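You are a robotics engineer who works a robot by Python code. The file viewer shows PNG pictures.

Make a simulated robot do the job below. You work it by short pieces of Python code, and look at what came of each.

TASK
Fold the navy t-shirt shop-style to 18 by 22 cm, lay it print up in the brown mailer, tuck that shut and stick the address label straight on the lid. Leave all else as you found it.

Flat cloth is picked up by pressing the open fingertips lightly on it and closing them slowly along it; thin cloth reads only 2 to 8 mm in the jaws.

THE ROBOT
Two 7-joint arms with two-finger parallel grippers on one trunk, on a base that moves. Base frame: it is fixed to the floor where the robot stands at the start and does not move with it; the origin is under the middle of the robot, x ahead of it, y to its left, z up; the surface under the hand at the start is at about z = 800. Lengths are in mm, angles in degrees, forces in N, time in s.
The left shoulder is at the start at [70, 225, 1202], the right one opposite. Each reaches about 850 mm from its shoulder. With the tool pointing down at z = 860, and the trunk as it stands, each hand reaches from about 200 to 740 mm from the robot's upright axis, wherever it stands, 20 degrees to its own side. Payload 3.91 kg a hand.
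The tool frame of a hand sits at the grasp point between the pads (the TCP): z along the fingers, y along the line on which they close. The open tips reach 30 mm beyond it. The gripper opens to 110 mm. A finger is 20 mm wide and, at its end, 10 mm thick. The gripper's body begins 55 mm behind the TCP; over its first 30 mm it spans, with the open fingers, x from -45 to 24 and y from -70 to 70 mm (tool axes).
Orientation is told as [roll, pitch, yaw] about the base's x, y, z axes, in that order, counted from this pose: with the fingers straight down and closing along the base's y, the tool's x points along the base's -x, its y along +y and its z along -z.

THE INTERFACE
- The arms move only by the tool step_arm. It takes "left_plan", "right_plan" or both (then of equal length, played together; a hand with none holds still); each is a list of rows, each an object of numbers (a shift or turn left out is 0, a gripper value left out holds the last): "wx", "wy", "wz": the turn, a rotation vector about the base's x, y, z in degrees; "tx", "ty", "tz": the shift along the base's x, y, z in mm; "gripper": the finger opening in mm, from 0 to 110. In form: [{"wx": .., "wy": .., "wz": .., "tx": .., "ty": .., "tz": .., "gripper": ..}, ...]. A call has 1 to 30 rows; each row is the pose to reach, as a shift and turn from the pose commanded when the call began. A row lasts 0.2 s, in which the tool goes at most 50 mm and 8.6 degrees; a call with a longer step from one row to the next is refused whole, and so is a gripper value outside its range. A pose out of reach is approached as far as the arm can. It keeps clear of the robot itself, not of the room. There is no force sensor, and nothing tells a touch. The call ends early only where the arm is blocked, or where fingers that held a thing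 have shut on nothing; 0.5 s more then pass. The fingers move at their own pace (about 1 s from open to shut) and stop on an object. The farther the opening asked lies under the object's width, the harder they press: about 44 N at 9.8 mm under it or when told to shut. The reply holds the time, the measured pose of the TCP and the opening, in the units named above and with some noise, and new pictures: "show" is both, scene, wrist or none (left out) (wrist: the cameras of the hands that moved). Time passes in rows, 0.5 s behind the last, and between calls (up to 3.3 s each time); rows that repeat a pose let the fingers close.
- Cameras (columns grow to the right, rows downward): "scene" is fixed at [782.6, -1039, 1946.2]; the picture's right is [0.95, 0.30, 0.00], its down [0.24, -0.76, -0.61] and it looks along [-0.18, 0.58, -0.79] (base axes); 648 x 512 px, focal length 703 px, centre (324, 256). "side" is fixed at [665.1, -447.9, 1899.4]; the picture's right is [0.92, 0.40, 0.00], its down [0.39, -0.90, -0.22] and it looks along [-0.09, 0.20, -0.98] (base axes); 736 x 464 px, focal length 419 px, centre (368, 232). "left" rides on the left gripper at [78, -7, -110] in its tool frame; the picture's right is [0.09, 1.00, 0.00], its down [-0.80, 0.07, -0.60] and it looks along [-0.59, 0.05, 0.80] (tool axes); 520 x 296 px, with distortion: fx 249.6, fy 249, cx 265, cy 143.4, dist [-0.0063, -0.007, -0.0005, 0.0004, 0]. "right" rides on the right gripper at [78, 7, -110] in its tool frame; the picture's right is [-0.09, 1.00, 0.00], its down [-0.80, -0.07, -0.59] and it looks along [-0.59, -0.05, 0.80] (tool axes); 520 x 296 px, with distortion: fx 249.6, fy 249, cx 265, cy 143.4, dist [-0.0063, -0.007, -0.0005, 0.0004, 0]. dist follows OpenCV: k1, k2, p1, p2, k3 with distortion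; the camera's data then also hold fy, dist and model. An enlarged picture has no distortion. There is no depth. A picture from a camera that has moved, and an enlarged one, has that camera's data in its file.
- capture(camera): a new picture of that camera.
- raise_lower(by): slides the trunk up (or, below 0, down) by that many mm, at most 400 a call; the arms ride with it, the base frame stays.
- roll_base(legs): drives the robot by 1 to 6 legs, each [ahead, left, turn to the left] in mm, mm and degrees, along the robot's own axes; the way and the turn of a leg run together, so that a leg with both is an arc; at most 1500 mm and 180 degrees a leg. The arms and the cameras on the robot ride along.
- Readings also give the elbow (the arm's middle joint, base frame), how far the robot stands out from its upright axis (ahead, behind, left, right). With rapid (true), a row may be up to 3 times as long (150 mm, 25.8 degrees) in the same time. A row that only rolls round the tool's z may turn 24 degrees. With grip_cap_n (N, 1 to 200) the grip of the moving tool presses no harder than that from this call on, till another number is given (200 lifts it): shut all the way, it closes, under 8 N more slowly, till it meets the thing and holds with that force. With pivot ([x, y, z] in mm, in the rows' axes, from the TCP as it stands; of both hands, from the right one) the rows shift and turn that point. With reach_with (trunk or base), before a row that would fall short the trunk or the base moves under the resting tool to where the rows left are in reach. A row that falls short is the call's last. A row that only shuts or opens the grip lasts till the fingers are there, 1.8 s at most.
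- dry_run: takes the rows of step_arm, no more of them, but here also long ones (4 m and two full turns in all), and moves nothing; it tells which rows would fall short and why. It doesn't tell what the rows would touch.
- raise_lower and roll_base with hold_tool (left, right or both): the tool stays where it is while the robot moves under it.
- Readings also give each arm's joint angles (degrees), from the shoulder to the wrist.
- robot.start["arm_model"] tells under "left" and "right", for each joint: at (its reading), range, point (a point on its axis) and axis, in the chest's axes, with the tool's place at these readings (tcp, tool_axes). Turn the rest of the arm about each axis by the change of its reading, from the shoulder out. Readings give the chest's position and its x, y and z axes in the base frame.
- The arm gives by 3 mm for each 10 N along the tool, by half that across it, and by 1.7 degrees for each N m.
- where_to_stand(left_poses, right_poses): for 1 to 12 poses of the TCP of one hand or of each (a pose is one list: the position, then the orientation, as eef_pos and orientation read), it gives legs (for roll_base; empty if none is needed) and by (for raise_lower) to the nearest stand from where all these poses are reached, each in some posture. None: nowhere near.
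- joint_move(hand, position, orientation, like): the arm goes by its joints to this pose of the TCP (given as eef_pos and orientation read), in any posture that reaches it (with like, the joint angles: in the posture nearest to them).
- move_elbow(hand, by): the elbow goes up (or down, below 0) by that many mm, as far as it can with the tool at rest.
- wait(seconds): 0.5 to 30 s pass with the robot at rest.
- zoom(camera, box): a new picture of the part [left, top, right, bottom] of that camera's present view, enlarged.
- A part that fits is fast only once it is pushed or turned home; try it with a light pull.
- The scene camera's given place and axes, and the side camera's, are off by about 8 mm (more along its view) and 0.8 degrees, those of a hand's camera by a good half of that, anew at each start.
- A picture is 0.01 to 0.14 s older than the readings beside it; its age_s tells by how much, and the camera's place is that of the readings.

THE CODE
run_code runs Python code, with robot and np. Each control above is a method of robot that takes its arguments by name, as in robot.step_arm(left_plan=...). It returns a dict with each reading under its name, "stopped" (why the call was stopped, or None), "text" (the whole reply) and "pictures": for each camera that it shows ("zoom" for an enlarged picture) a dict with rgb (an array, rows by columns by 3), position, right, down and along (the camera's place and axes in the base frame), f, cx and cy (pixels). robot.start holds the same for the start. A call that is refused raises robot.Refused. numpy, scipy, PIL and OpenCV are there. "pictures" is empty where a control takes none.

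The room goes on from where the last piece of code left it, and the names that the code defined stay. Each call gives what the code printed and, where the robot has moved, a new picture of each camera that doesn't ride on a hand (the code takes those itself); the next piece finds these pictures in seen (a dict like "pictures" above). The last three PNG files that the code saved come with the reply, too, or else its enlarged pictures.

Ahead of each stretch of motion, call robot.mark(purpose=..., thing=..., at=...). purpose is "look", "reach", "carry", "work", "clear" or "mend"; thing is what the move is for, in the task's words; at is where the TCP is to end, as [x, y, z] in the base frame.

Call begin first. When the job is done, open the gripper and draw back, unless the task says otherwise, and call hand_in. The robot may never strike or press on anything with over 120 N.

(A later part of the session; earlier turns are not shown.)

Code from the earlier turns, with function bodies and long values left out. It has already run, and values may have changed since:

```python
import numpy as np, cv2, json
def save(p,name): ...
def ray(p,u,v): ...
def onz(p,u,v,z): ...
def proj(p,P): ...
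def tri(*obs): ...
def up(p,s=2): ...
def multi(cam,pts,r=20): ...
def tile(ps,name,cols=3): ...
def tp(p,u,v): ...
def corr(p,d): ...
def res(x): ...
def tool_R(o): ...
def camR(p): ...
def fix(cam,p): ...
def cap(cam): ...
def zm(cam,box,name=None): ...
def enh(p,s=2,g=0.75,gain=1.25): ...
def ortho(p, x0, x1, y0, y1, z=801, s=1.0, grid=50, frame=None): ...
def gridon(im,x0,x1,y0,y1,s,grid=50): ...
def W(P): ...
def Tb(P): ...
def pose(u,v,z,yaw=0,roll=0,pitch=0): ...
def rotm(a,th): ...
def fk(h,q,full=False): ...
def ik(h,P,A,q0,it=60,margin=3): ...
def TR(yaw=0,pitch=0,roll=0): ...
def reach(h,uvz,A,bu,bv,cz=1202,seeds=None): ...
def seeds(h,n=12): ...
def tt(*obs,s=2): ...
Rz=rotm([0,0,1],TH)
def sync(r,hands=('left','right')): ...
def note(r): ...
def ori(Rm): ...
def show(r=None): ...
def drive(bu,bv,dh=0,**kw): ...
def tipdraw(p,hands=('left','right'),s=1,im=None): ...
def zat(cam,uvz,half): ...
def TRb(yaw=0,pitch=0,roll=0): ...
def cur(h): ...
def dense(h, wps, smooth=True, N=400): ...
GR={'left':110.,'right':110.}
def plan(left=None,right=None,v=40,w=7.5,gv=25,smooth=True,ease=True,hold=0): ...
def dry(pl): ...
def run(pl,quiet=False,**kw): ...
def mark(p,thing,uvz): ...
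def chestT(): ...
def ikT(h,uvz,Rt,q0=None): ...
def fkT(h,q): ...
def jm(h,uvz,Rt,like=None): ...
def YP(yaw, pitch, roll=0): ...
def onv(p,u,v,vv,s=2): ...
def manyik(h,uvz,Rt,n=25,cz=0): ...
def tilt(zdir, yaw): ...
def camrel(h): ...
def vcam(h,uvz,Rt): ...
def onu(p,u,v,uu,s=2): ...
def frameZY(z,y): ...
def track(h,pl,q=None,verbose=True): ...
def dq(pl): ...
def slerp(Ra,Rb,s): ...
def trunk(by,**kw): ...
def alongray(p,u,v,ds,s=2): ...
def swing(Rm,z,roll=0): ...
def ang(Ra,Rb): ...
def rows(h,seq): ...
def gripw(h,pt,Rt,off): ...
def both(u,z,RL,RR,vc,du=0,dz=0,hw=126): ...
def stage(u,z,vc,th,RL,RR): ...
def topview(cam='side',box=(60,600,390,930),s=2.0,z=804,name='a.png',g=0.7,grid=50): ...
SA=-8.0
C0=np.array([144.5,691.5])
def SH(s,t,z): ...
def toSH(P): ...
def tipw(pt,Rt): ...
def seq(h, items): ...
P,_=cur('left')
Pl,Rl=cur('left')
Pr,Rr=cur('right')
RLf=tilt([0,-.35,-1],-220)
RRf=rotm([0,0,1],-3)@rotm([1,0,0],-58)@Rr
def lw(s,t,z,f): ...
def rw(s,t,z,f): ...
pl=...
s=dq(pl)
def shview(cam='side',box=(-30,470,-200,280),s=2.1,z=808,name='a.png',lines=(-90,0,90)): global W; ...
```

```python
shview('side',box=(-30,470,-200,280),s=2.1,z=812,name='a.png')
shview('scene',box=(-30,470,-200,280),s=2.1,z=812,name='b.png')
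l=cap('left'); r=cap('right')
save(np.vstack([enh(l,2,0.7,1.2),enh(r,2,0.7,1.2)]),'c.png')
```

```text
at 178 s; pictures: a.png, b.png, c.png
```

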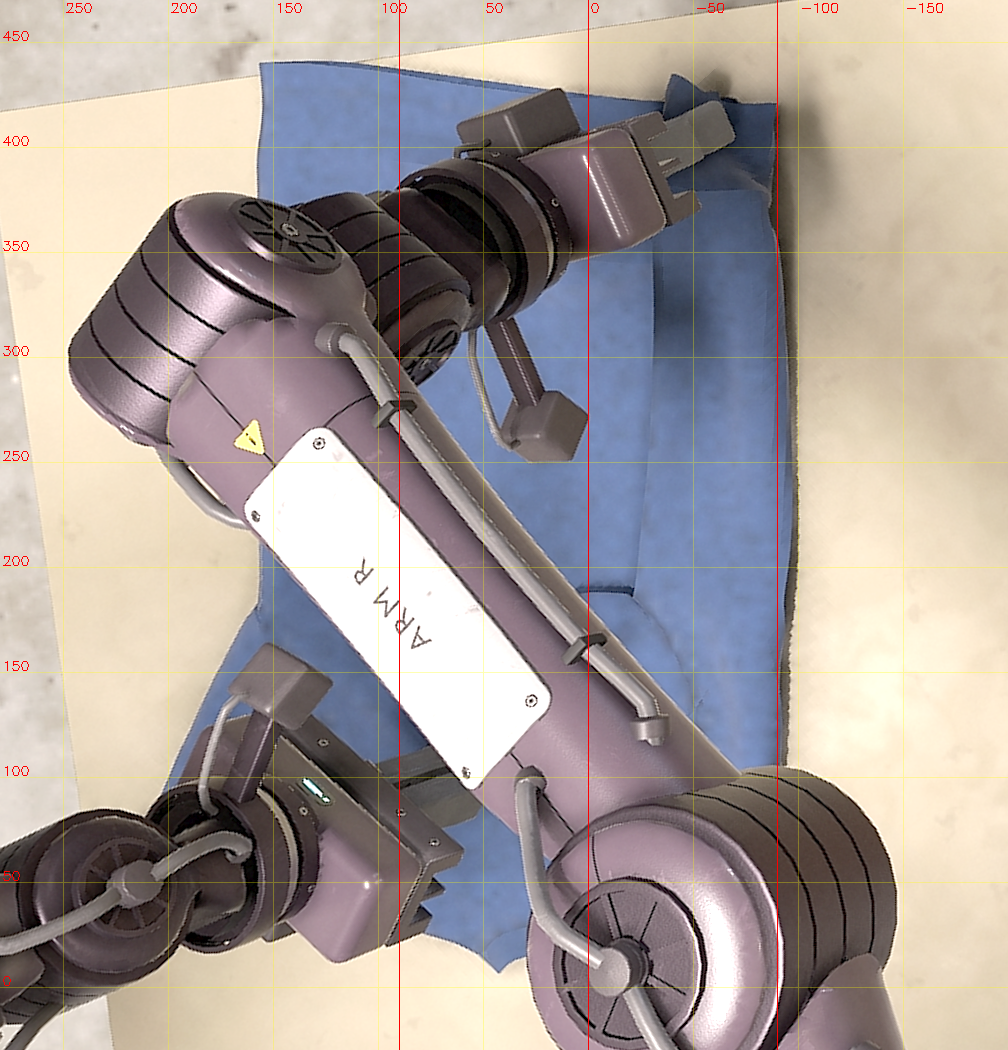

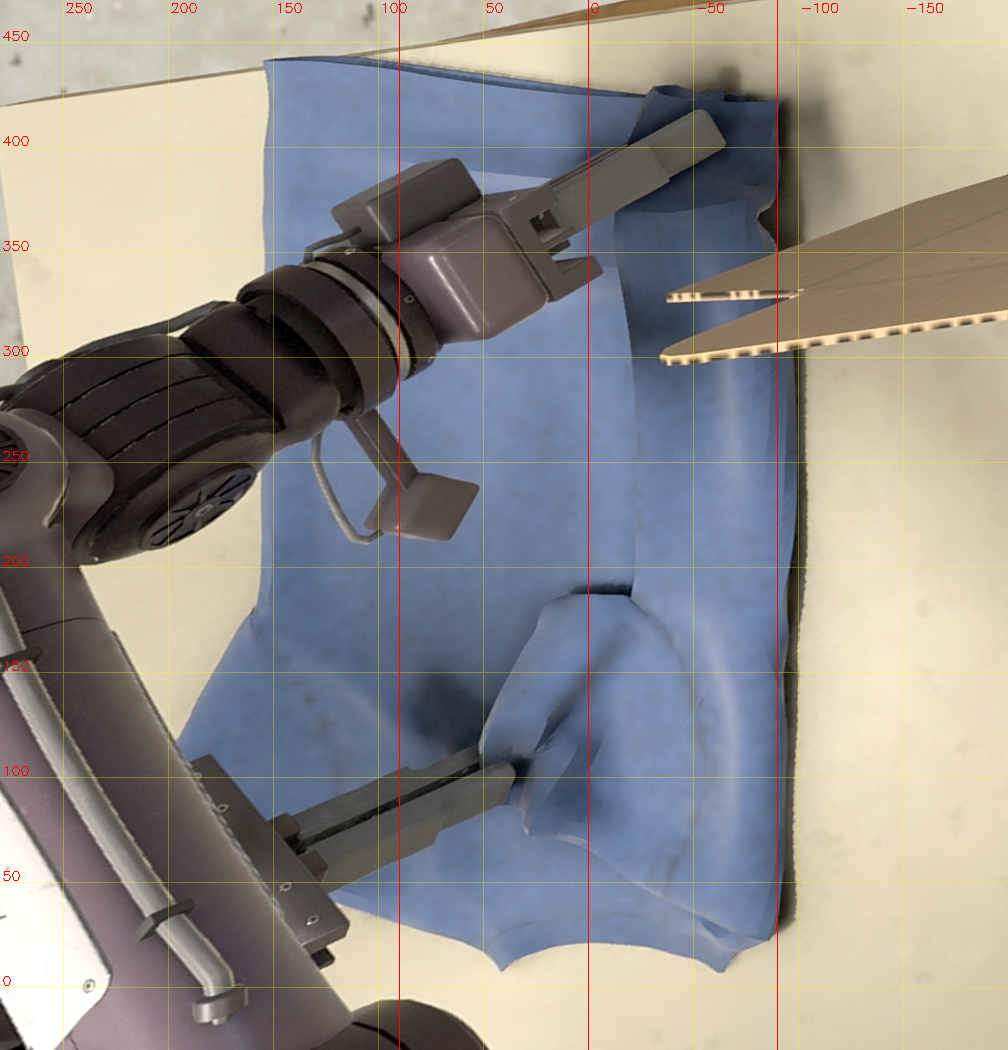

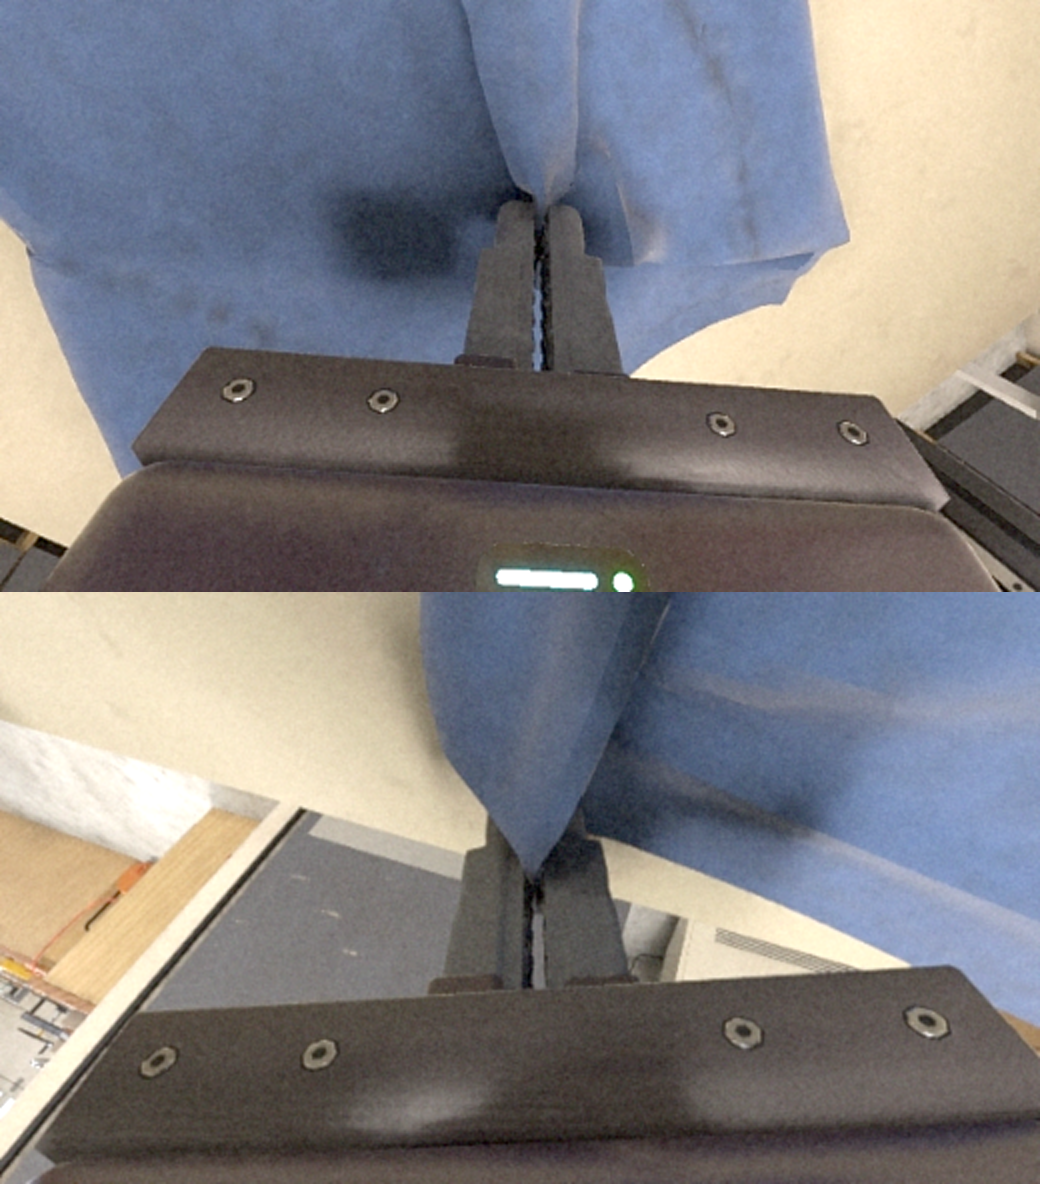

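```python
import linecache
Pl,Rl=cur('left'); Pr,Rr=cur('right')
L1=tipw(SH(107,43,823),Rl)
mark('work','navy t-shirt: fold the right side in',L1)
R1=Pr+[0,2,2]
run({'left':seq('left',[((Pl+L1)/2,),(L1,)]),'right':seq('right',[((Pr+R1)/2,),(R1,)])},quiet=True)
mark('clear','navy t-shirt',[250,735,960])
run({'left':seq('left',[(None,None,30)]),'right':seq('right',[(None,None,26)])},quiet=True)
pl=plan(left=[(L1+[-3,22,28],None,34),([250,745,950],tilt([0,-.1,-1],-215),36)],right=[(R1+[-8,22,26],None,32),([490,620,940],tilt([.3,-.1,-1],15),36)],v=30)
s=dq(pl); print(s)
if 'every' in s: run(pl)
shview('side',box=(-30,470,-200,280),s=2.1,z=810,name='a.png')
shview('scene',box=(-30,470,-200,280),s=2.1,z=810,name='b.png')
l=cap('left'); r=cap('right')
save(np.vstack([enh(l,2,0.7,1.2),enh(r,2,0.7,1.2)]),'c.png')
```

```text
6: every row is in reach
left uvz [250.8 744.8 949.8] rpy [  4.8   3.1 144.9] grip 35.0 q [ 122.   40. -118.  130.  -64.   15.  -38.]
right uvz [491.1 620.5 939.4] rpy [ -9.8 -14.4  16.3] grip 33.8 q [  98.    3. -101.   63.  -81.   -6.  136.]
t 182.3 stopped None base [-111.9  625.9] -0.2 chest z 1182.1
at 182 s; pictures: scene, side, a.png, b.png, c.png
```

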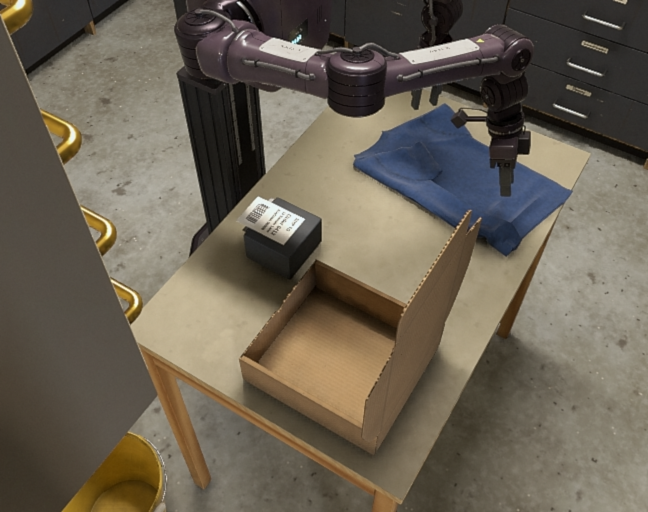

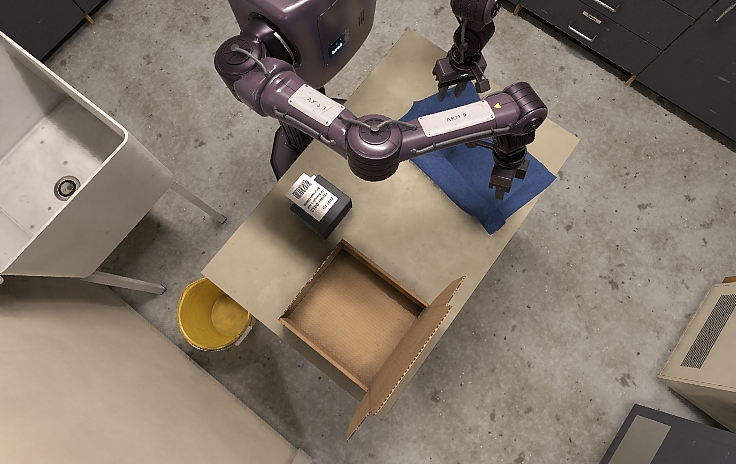

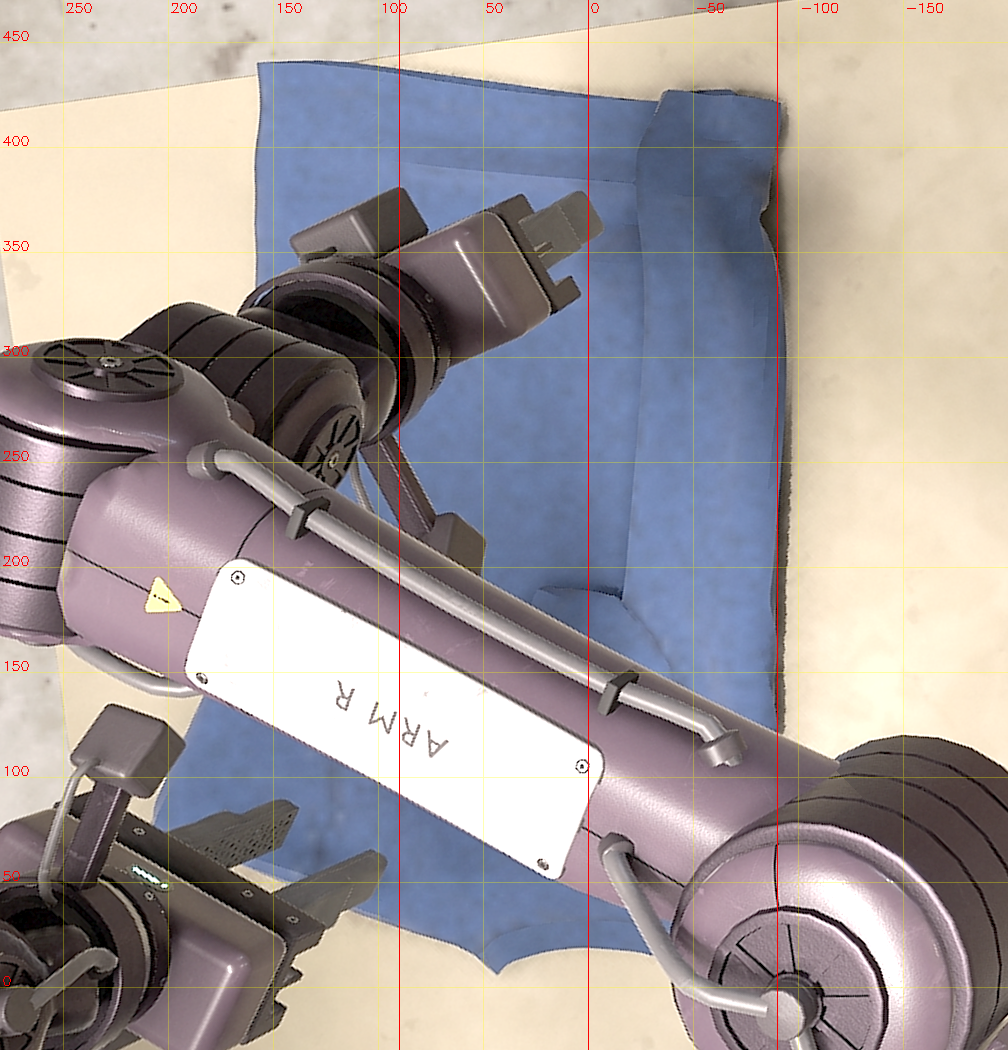

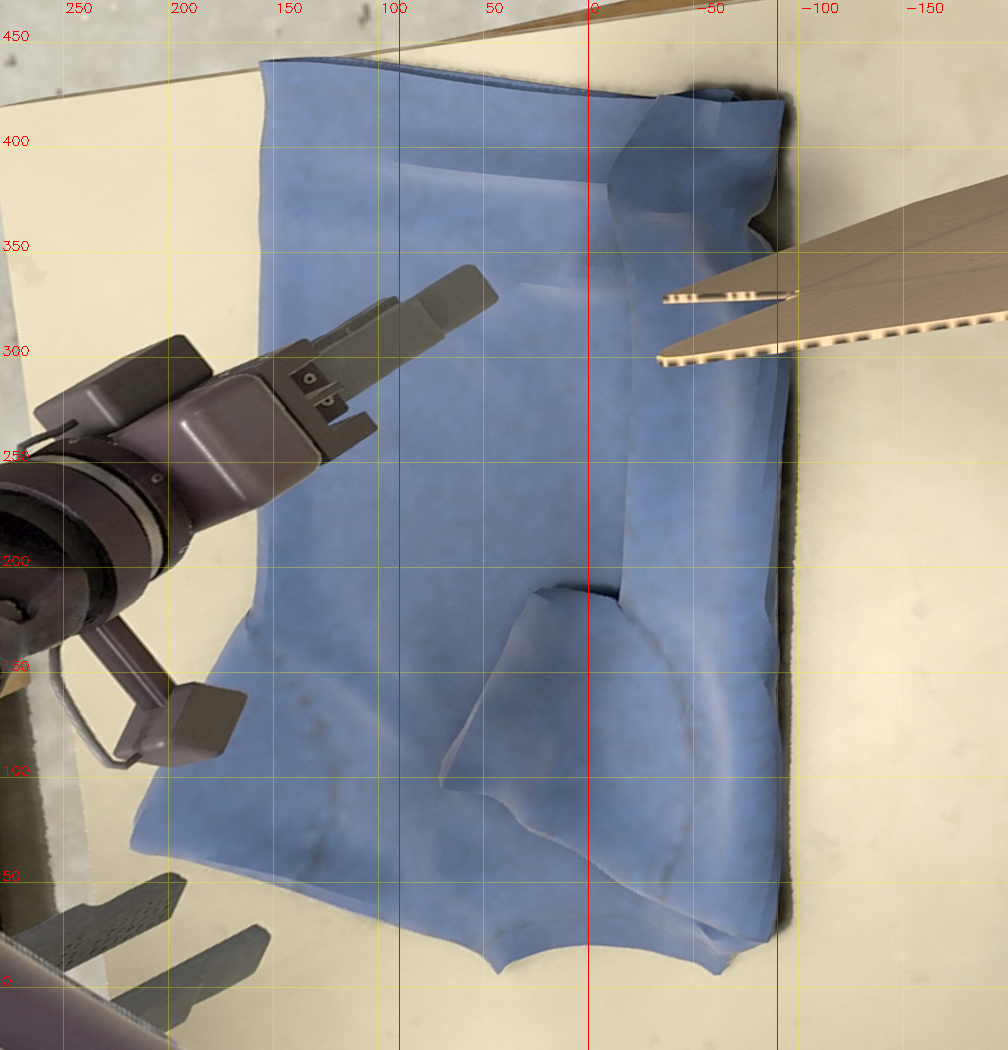

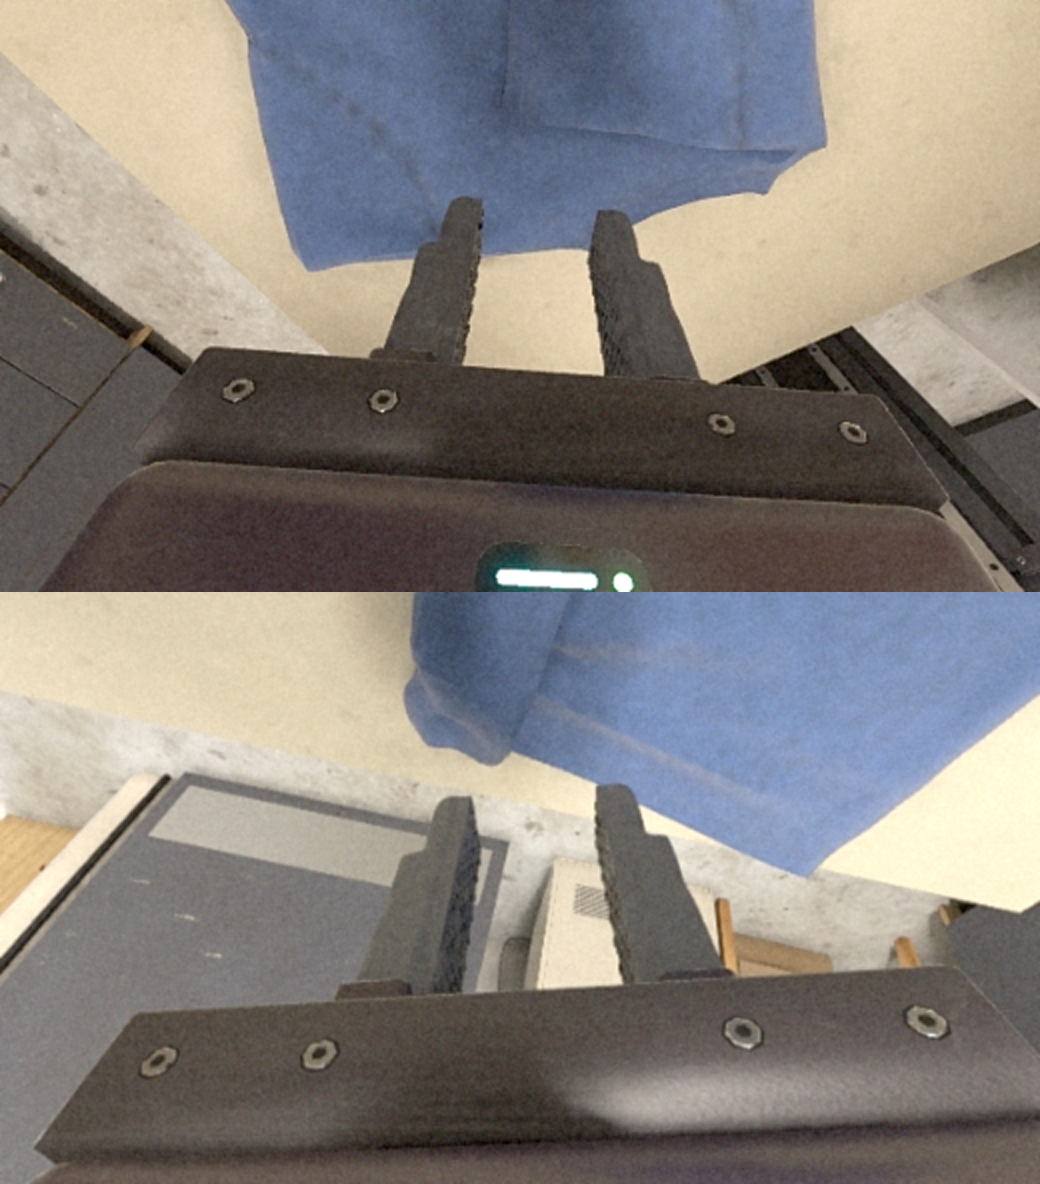

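```python
a=zat('scene',SH(385,-50,815),55); b=zat('side',SH(385,-50,815),55)
save(enh(a,2,0.6),'a.png'); save(enh(b,2,0.6),'b.png'); c=zm('right',[170,0,330,100]); save(enh(c,2,0.6),'c.png')
```

```text
at 182 s; pictures: a.png, b.png, c.png
```

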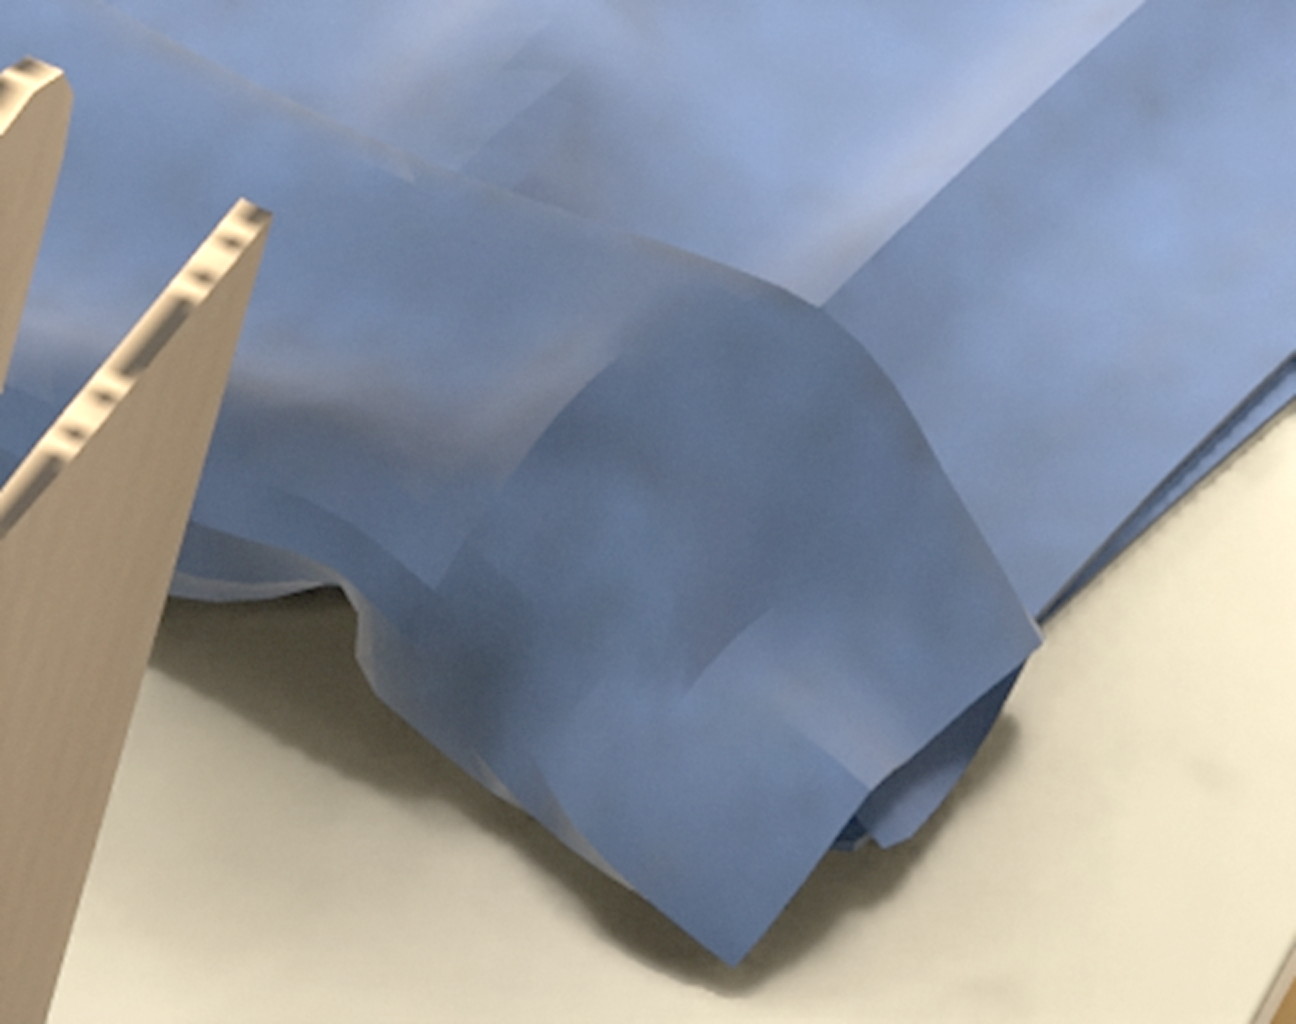

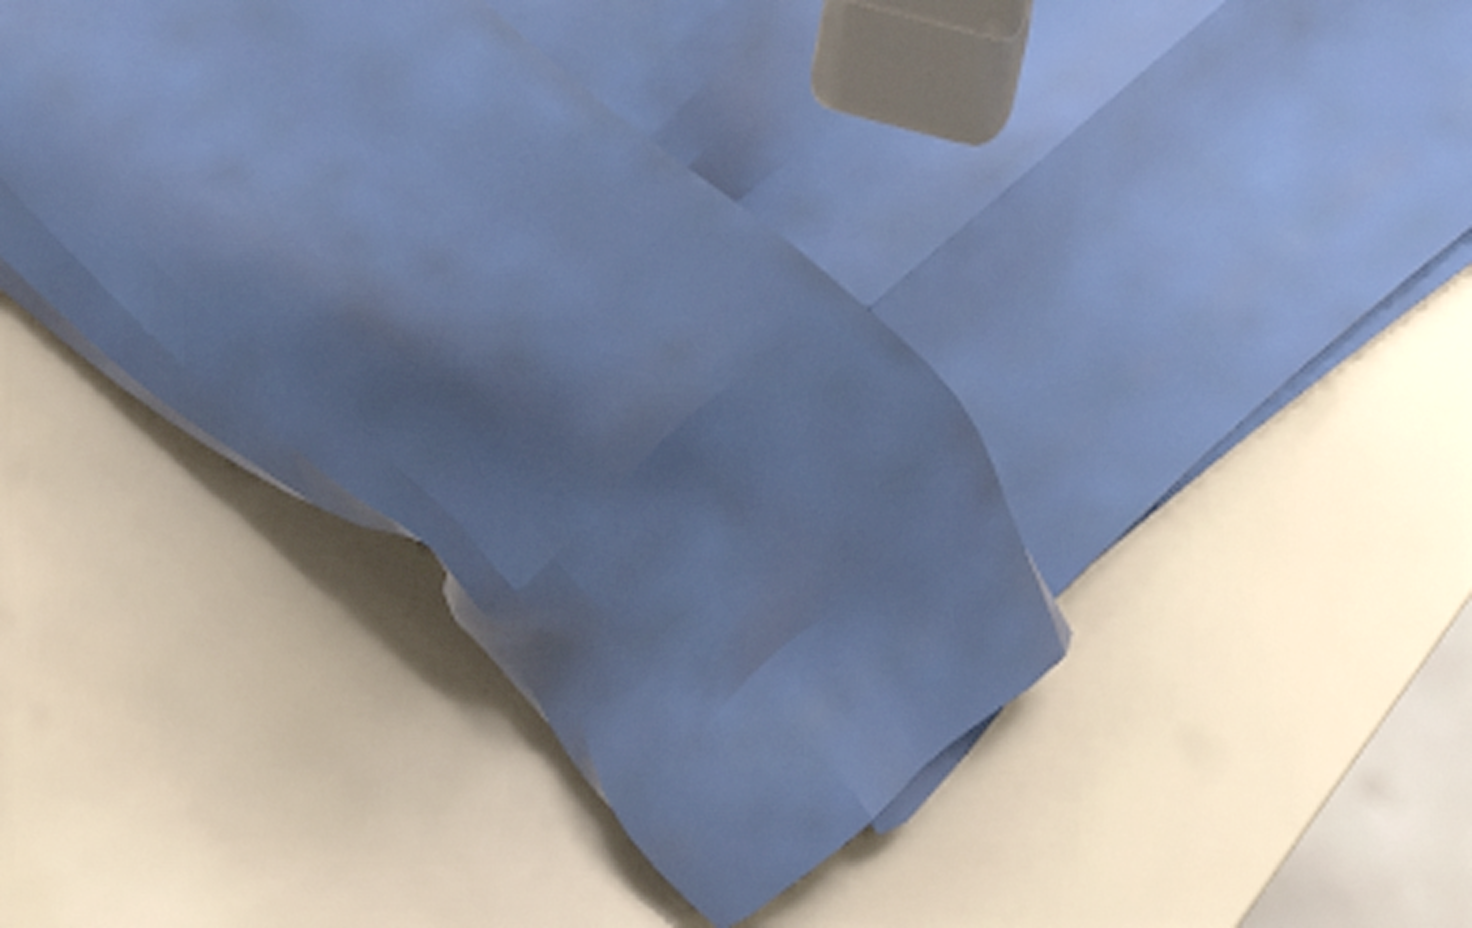

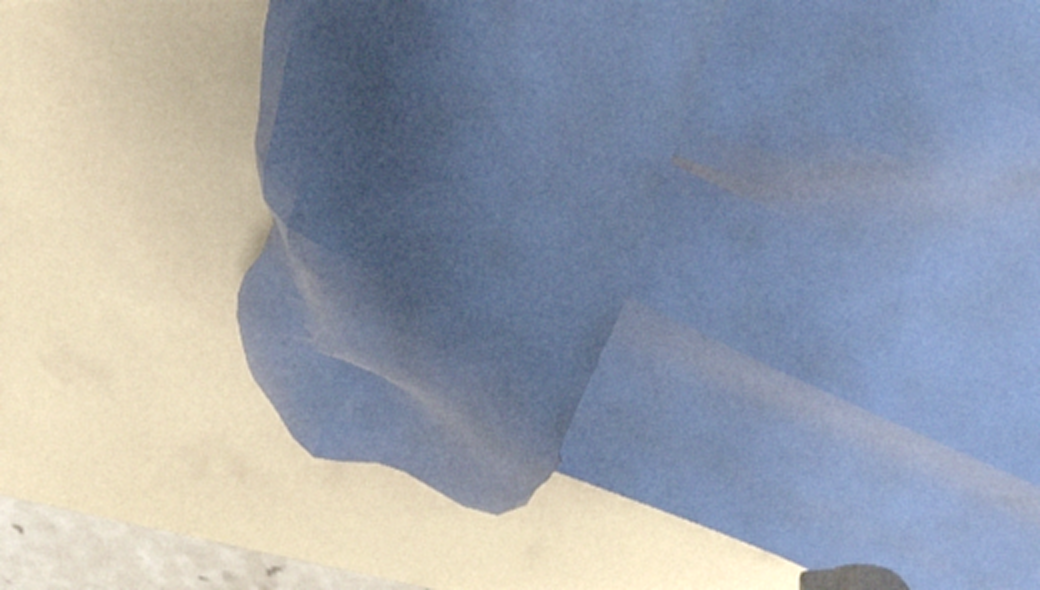

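```python
for n,p,q in [('corner',(1040,640),(1070,650)),('fold tip',(733,965),(722,926)),('notch',(342,582),(425,543)),('vtx',(437,588),(520,590)),('hem mid',(872,790),(872,815)),('hump',(860,345),(965,405)),('v2',(690,685),(715,710)),('under',(885,847),(885,832))]:
    X,e=tt((a,*p),(b,*q)); print(n,toSH(X),e)
X,e=tt((a,820,307),(c,628,297)); print(toSH(X),e)
X,e=tt((a,1040,640),(c,500,512)); print(toSH(X),e)
X,e=tt((b,1070,650),(c,500,512)); print(toSH(X),e)
X,e=tt((b,965,405),(c,628,297)); print(toSH(X),e)
X,e=tt((a,860,345),(c,628,297)); print(toSH(X),e)
print(toSH(Tb(onz(a,410,153,806))),toSH(Tb(onz(b,434,154,806))),toSH(Tb(onz(c,314,148,806))))
print(toSH(Tb(onz(a,550,10,806))),toSH(Tb(onz(b,600,10,806))),toSH(Tb(onz(c,500,236,806))))
```

```text
corner [427.3 -40.5 817.7] [0.5, 0.5]
fold tip [421.6 -89.9 805.8] [0.2, 0.2]
notch [366.2 -85.6 822.1] [0.7, 0.7]
vtx [377.  -85.  829.3] [0.2, 0.2]
hem mid [424.4 -72.9 821.4] [0.0, 0.0]
hump [397.8 -36.6 840.6] [0.8, 0.8]
v2 [403.3 -78.4 827.6] [0.7, 0.7]
under [427.1 -69.6 810.6] [0.4, 0.4]
[382.9 -26.3 822.1] [6.7, 6.7]
[427.1 -39.7 817.2] [0.6, 0.6]
[427.9 -39.5 816.8] [0.3, 0.3]
[396.7 -24.4 798. ] [6.4, 6.4]
[387.1 -25.2 817.2] [8.0, 8.0]
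[382.   -5.3 806. ] [383.5 -20.9 806. ] [387.  -30.1 806. ]
[384.7  50.8 806. ] [387.7  34.5 806. ] [394.2  38.9 806. ]
at 182 s; pictures: none, as the robot has not moved
```

```python
mark('reach','navy t-shirt left sleeve and hem corner',SH(84,207,836))
r=drive(-112,626,dh=25); show(); print(r['stopped'])
l=cap('left'); r=cap('right')
save(np.vstack([enh(l,2,0.7,1.2),enh(r,2,0.7,1.2)]),'c.png')
a=zat('scene',SH(110,190,808),75); save(enh(a,2,0.6),'a.png')
b=zat('side',SH(110,190,808),75); save(enh(b,2,0.6),'b.png')
```

```text
left uvz [165.3 888.5 949.9] rpy [  4.8   3.1 170.3] grip 35.0 q [ 122.   40. -118.  130.  -64.   15.  -38.]
right uvz [436.4 878.9 939.3] rpy [ -9.8 -14.4  41.6] grip 33.8 q [  98.    3. -101.   63.  -81.   -6.  136.]
t 184.1 stopped None base [-115.5  623.2] 25.2 chest z 1182.1
None
at 184 s; pictures: scene, side, c.png, a.png, b.png
```

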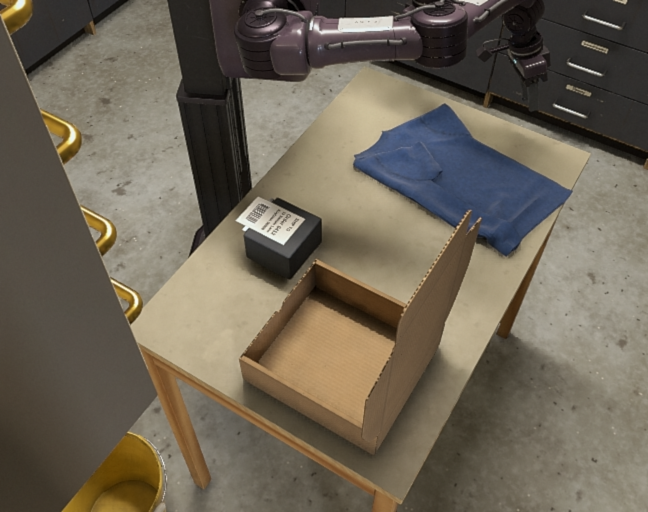

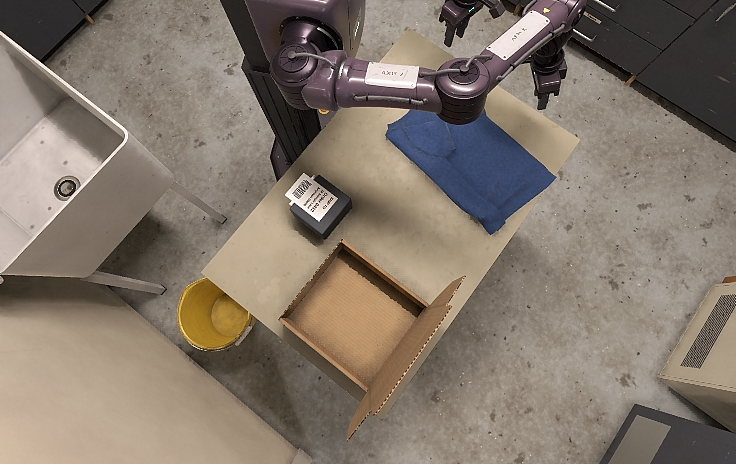

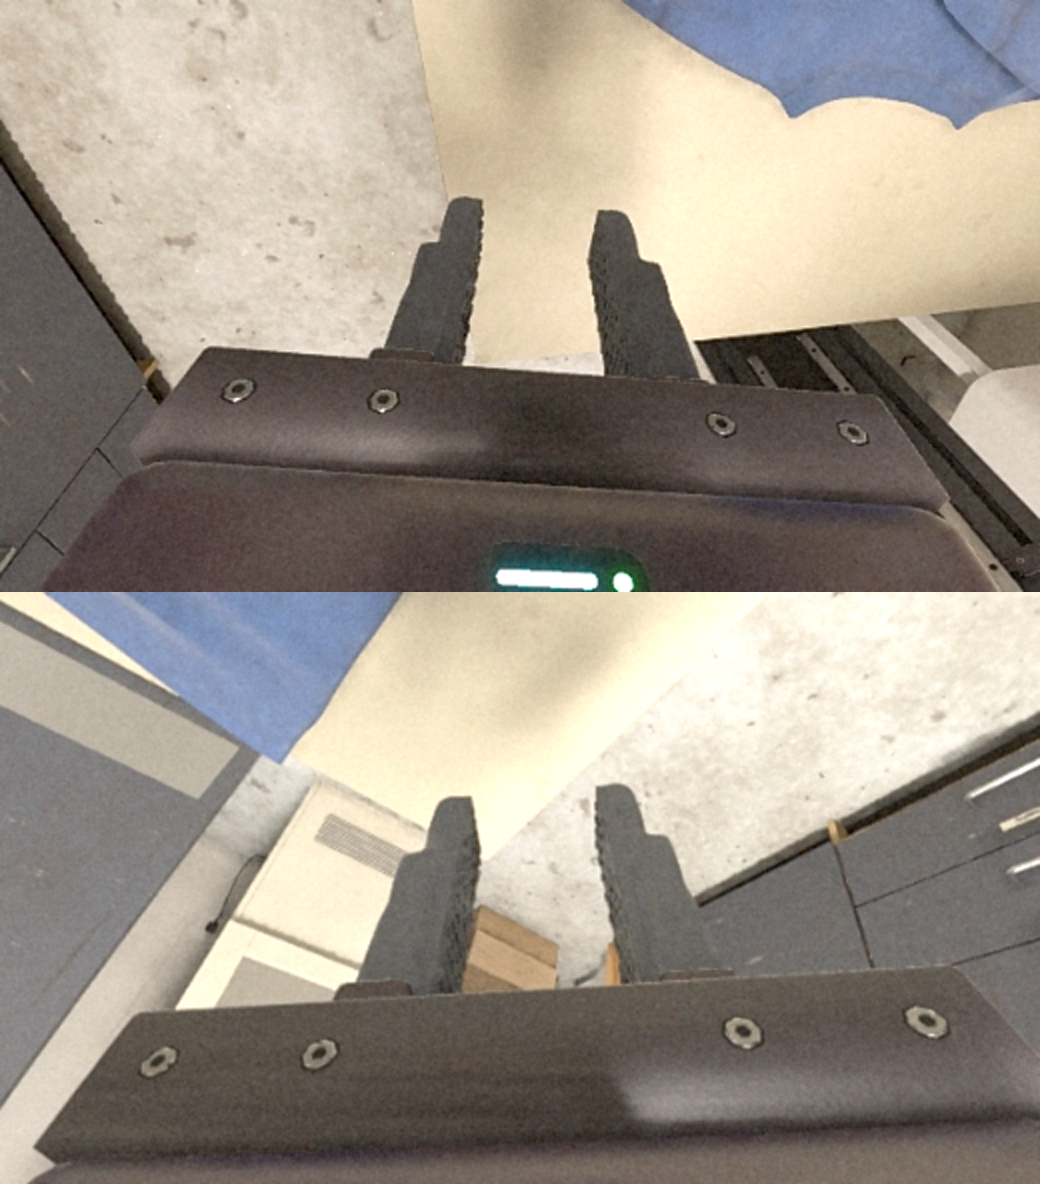

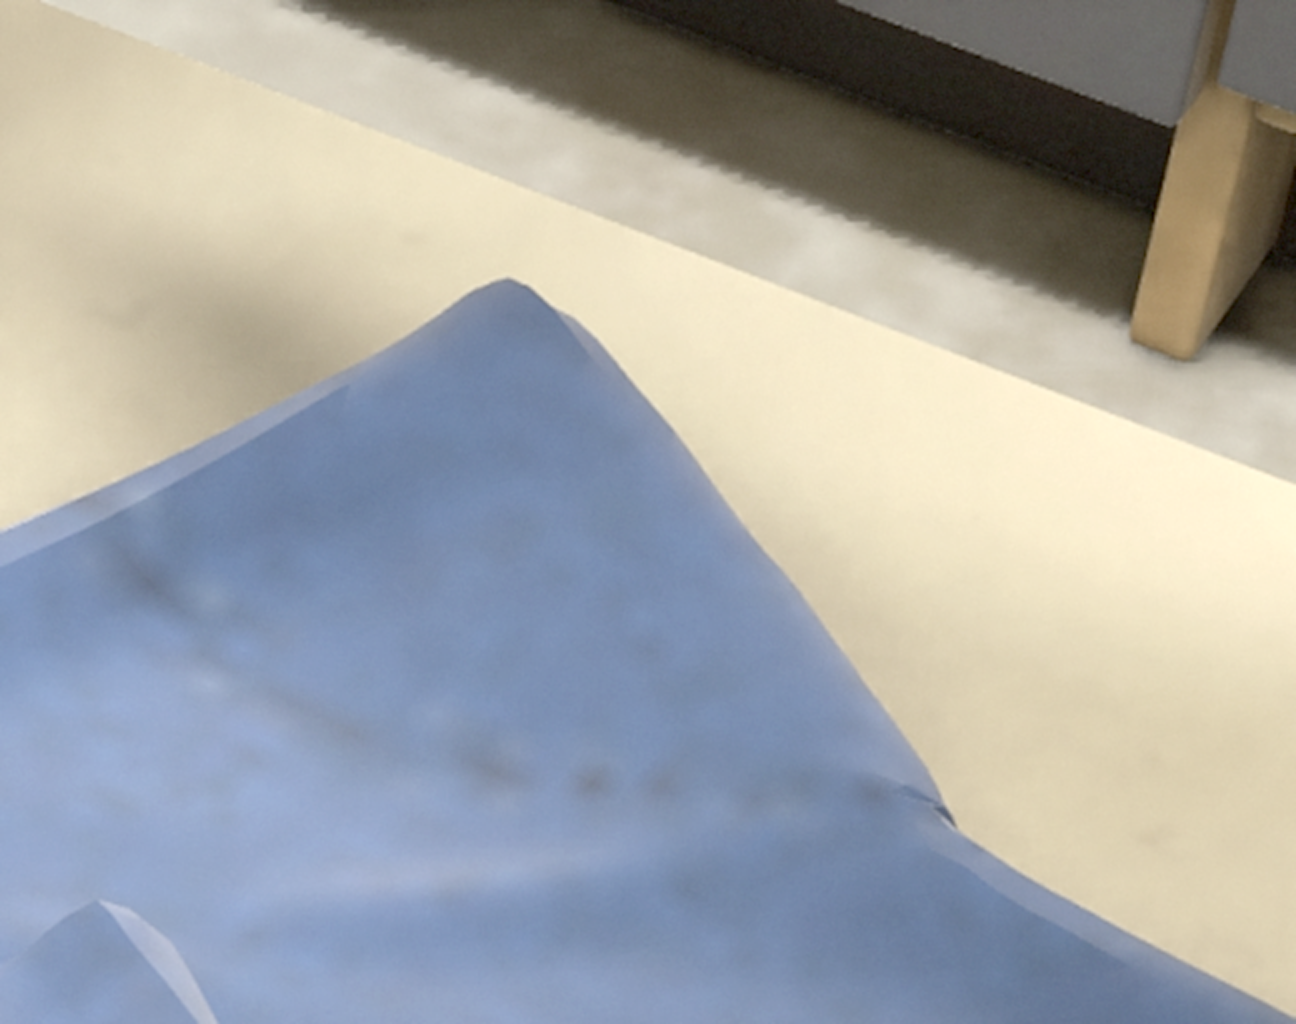

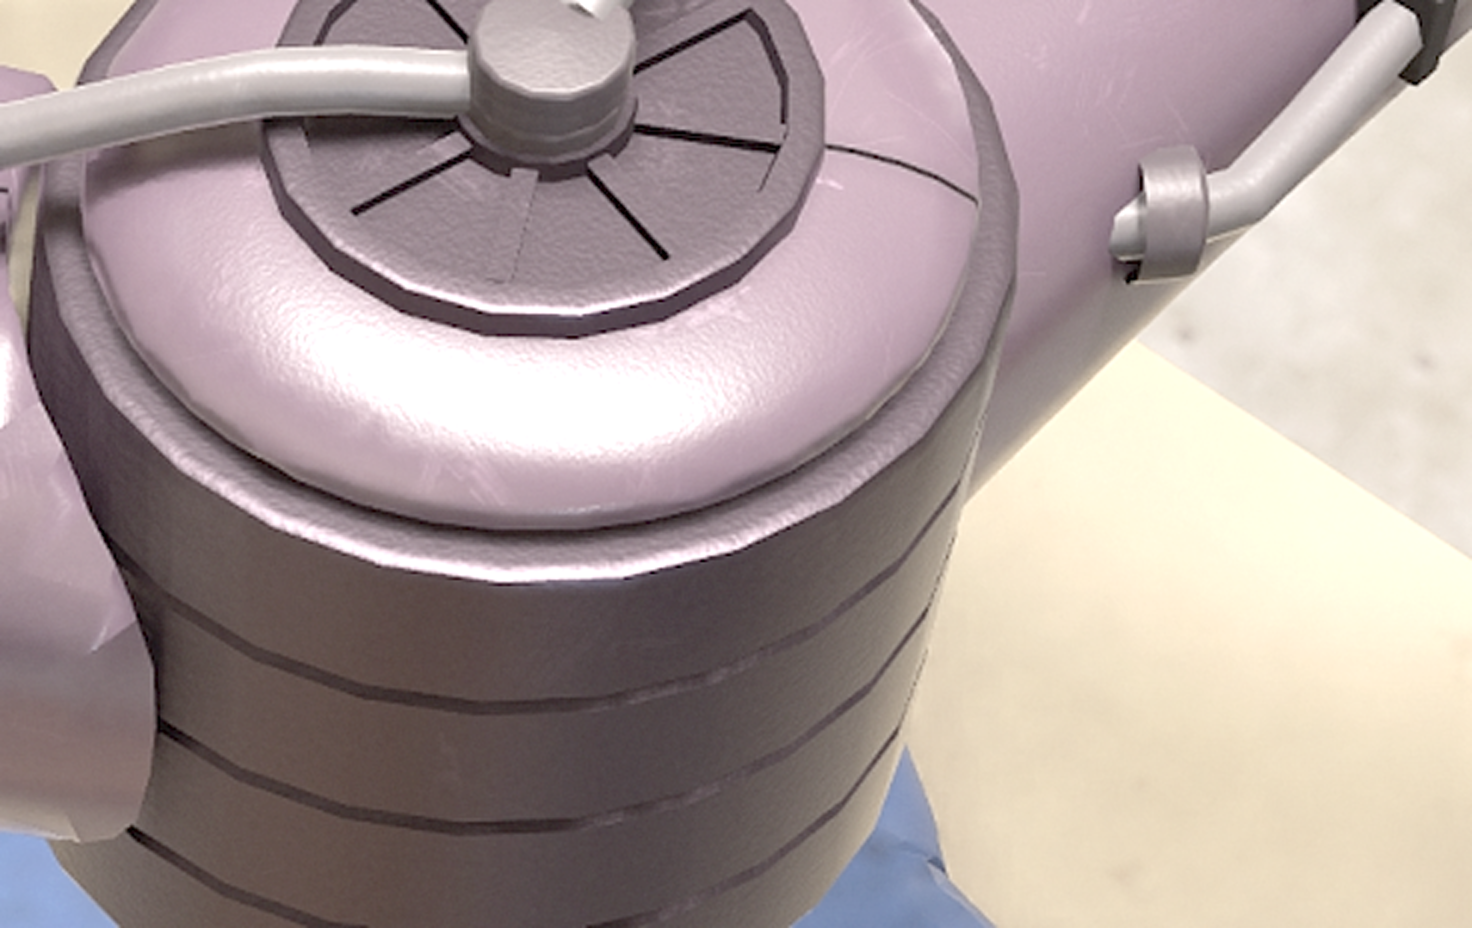

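```python
shview('scene',box=(-30,470,-200,280),s=2.1,z=808,name='a.png')
shview('side',box=(-30,470,-200,280),s=2.1,z=808,name='b.png')
rB=cap('right'); sB=zat('scene',SH(420,150,805),50); dB=zat('side',SH(420,150,805),50)
save(np.vstack([cv2.resize(enh(sB,2,0.6),None,fx=.5,fy=.5)[:,:640],cv2.resize(enh(dB,2,0.6),None,fx=.5,fy=.5)[:,:640]]),'c.png')
for yaw in (-8,20,40):
  for tz in (.1,.25):
    R=tilt([tz,0,-1],yaw); print(yaw,tz,ikT('right',tipw(SH(418,150,804),R),R),ikT('right',tipw(SH(420,45,818),R),R))
```

```text
-8 0.1 (array([  85.81,   -6.61, -144.  ,   16.92,  -59.02,   43.03,  164.3 ]), np.float64(1.0700985254139728)) (array([ 86.58,  26.1 , -99.53,  51.93, -75.76,  -0.13, 150.19]), np.float64(0.20075061624513038))
-8 0.25 (array([  84.02,    5.69, -102.37,   31.42,  -69.51,   -3.33,  151.1 ]), np.float64(0.12821128786344704)) (array([ 86.65,  31.81, -99.91,  65.53, -70.96,  -9.86, 157.27]), np.float64(0.07925389114011526))
20 0.1 (array([  85.81,   -6.61, -144.  ,   16.92,  -59.01,   43.03,  136.3 ]), np.float64(1.077295360909093)) (array([  88.53,   25.85, -104.08,   53.  ,  -73.84,    3.15,  124.06]), np.float64(0.26093594182018953))
20 0.25 (array([  85.43,    5.59, -107.4 ,   33.02,  -68.08,    0.72,  126.1 ]), np.float64(0.3258210488494838)) (array([  89.08,   31.35, -104.54,   66.26,  -69.02,   -7.01,  131.12]), np.float64(0.09494734173394052))
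40 0.1 (array([  85.81,   -6.61, -144.  ,   16.92,  -59.01,   43.03,  116.3 ]), np.float64(1.0858307558935791)) (array([  90.02,   25.62, -107.51,   53.89,  -72.27,    5.55,  105.58]), np.float64(0.3994349101123113))
40 0.25 (array([  86.46,    5.49, -110.92,   34.2 ,  -66.91,    3.5 ,  108.29]), np.float64(0.4554744041762803)) (array([  90.84,   30.91, -107.92,   66.8 ,  -67.53,   -4.96,  112.52]), np.float64(0.09977695589872519))
at 184 s; pictures: a.png, b.png, c.png
```

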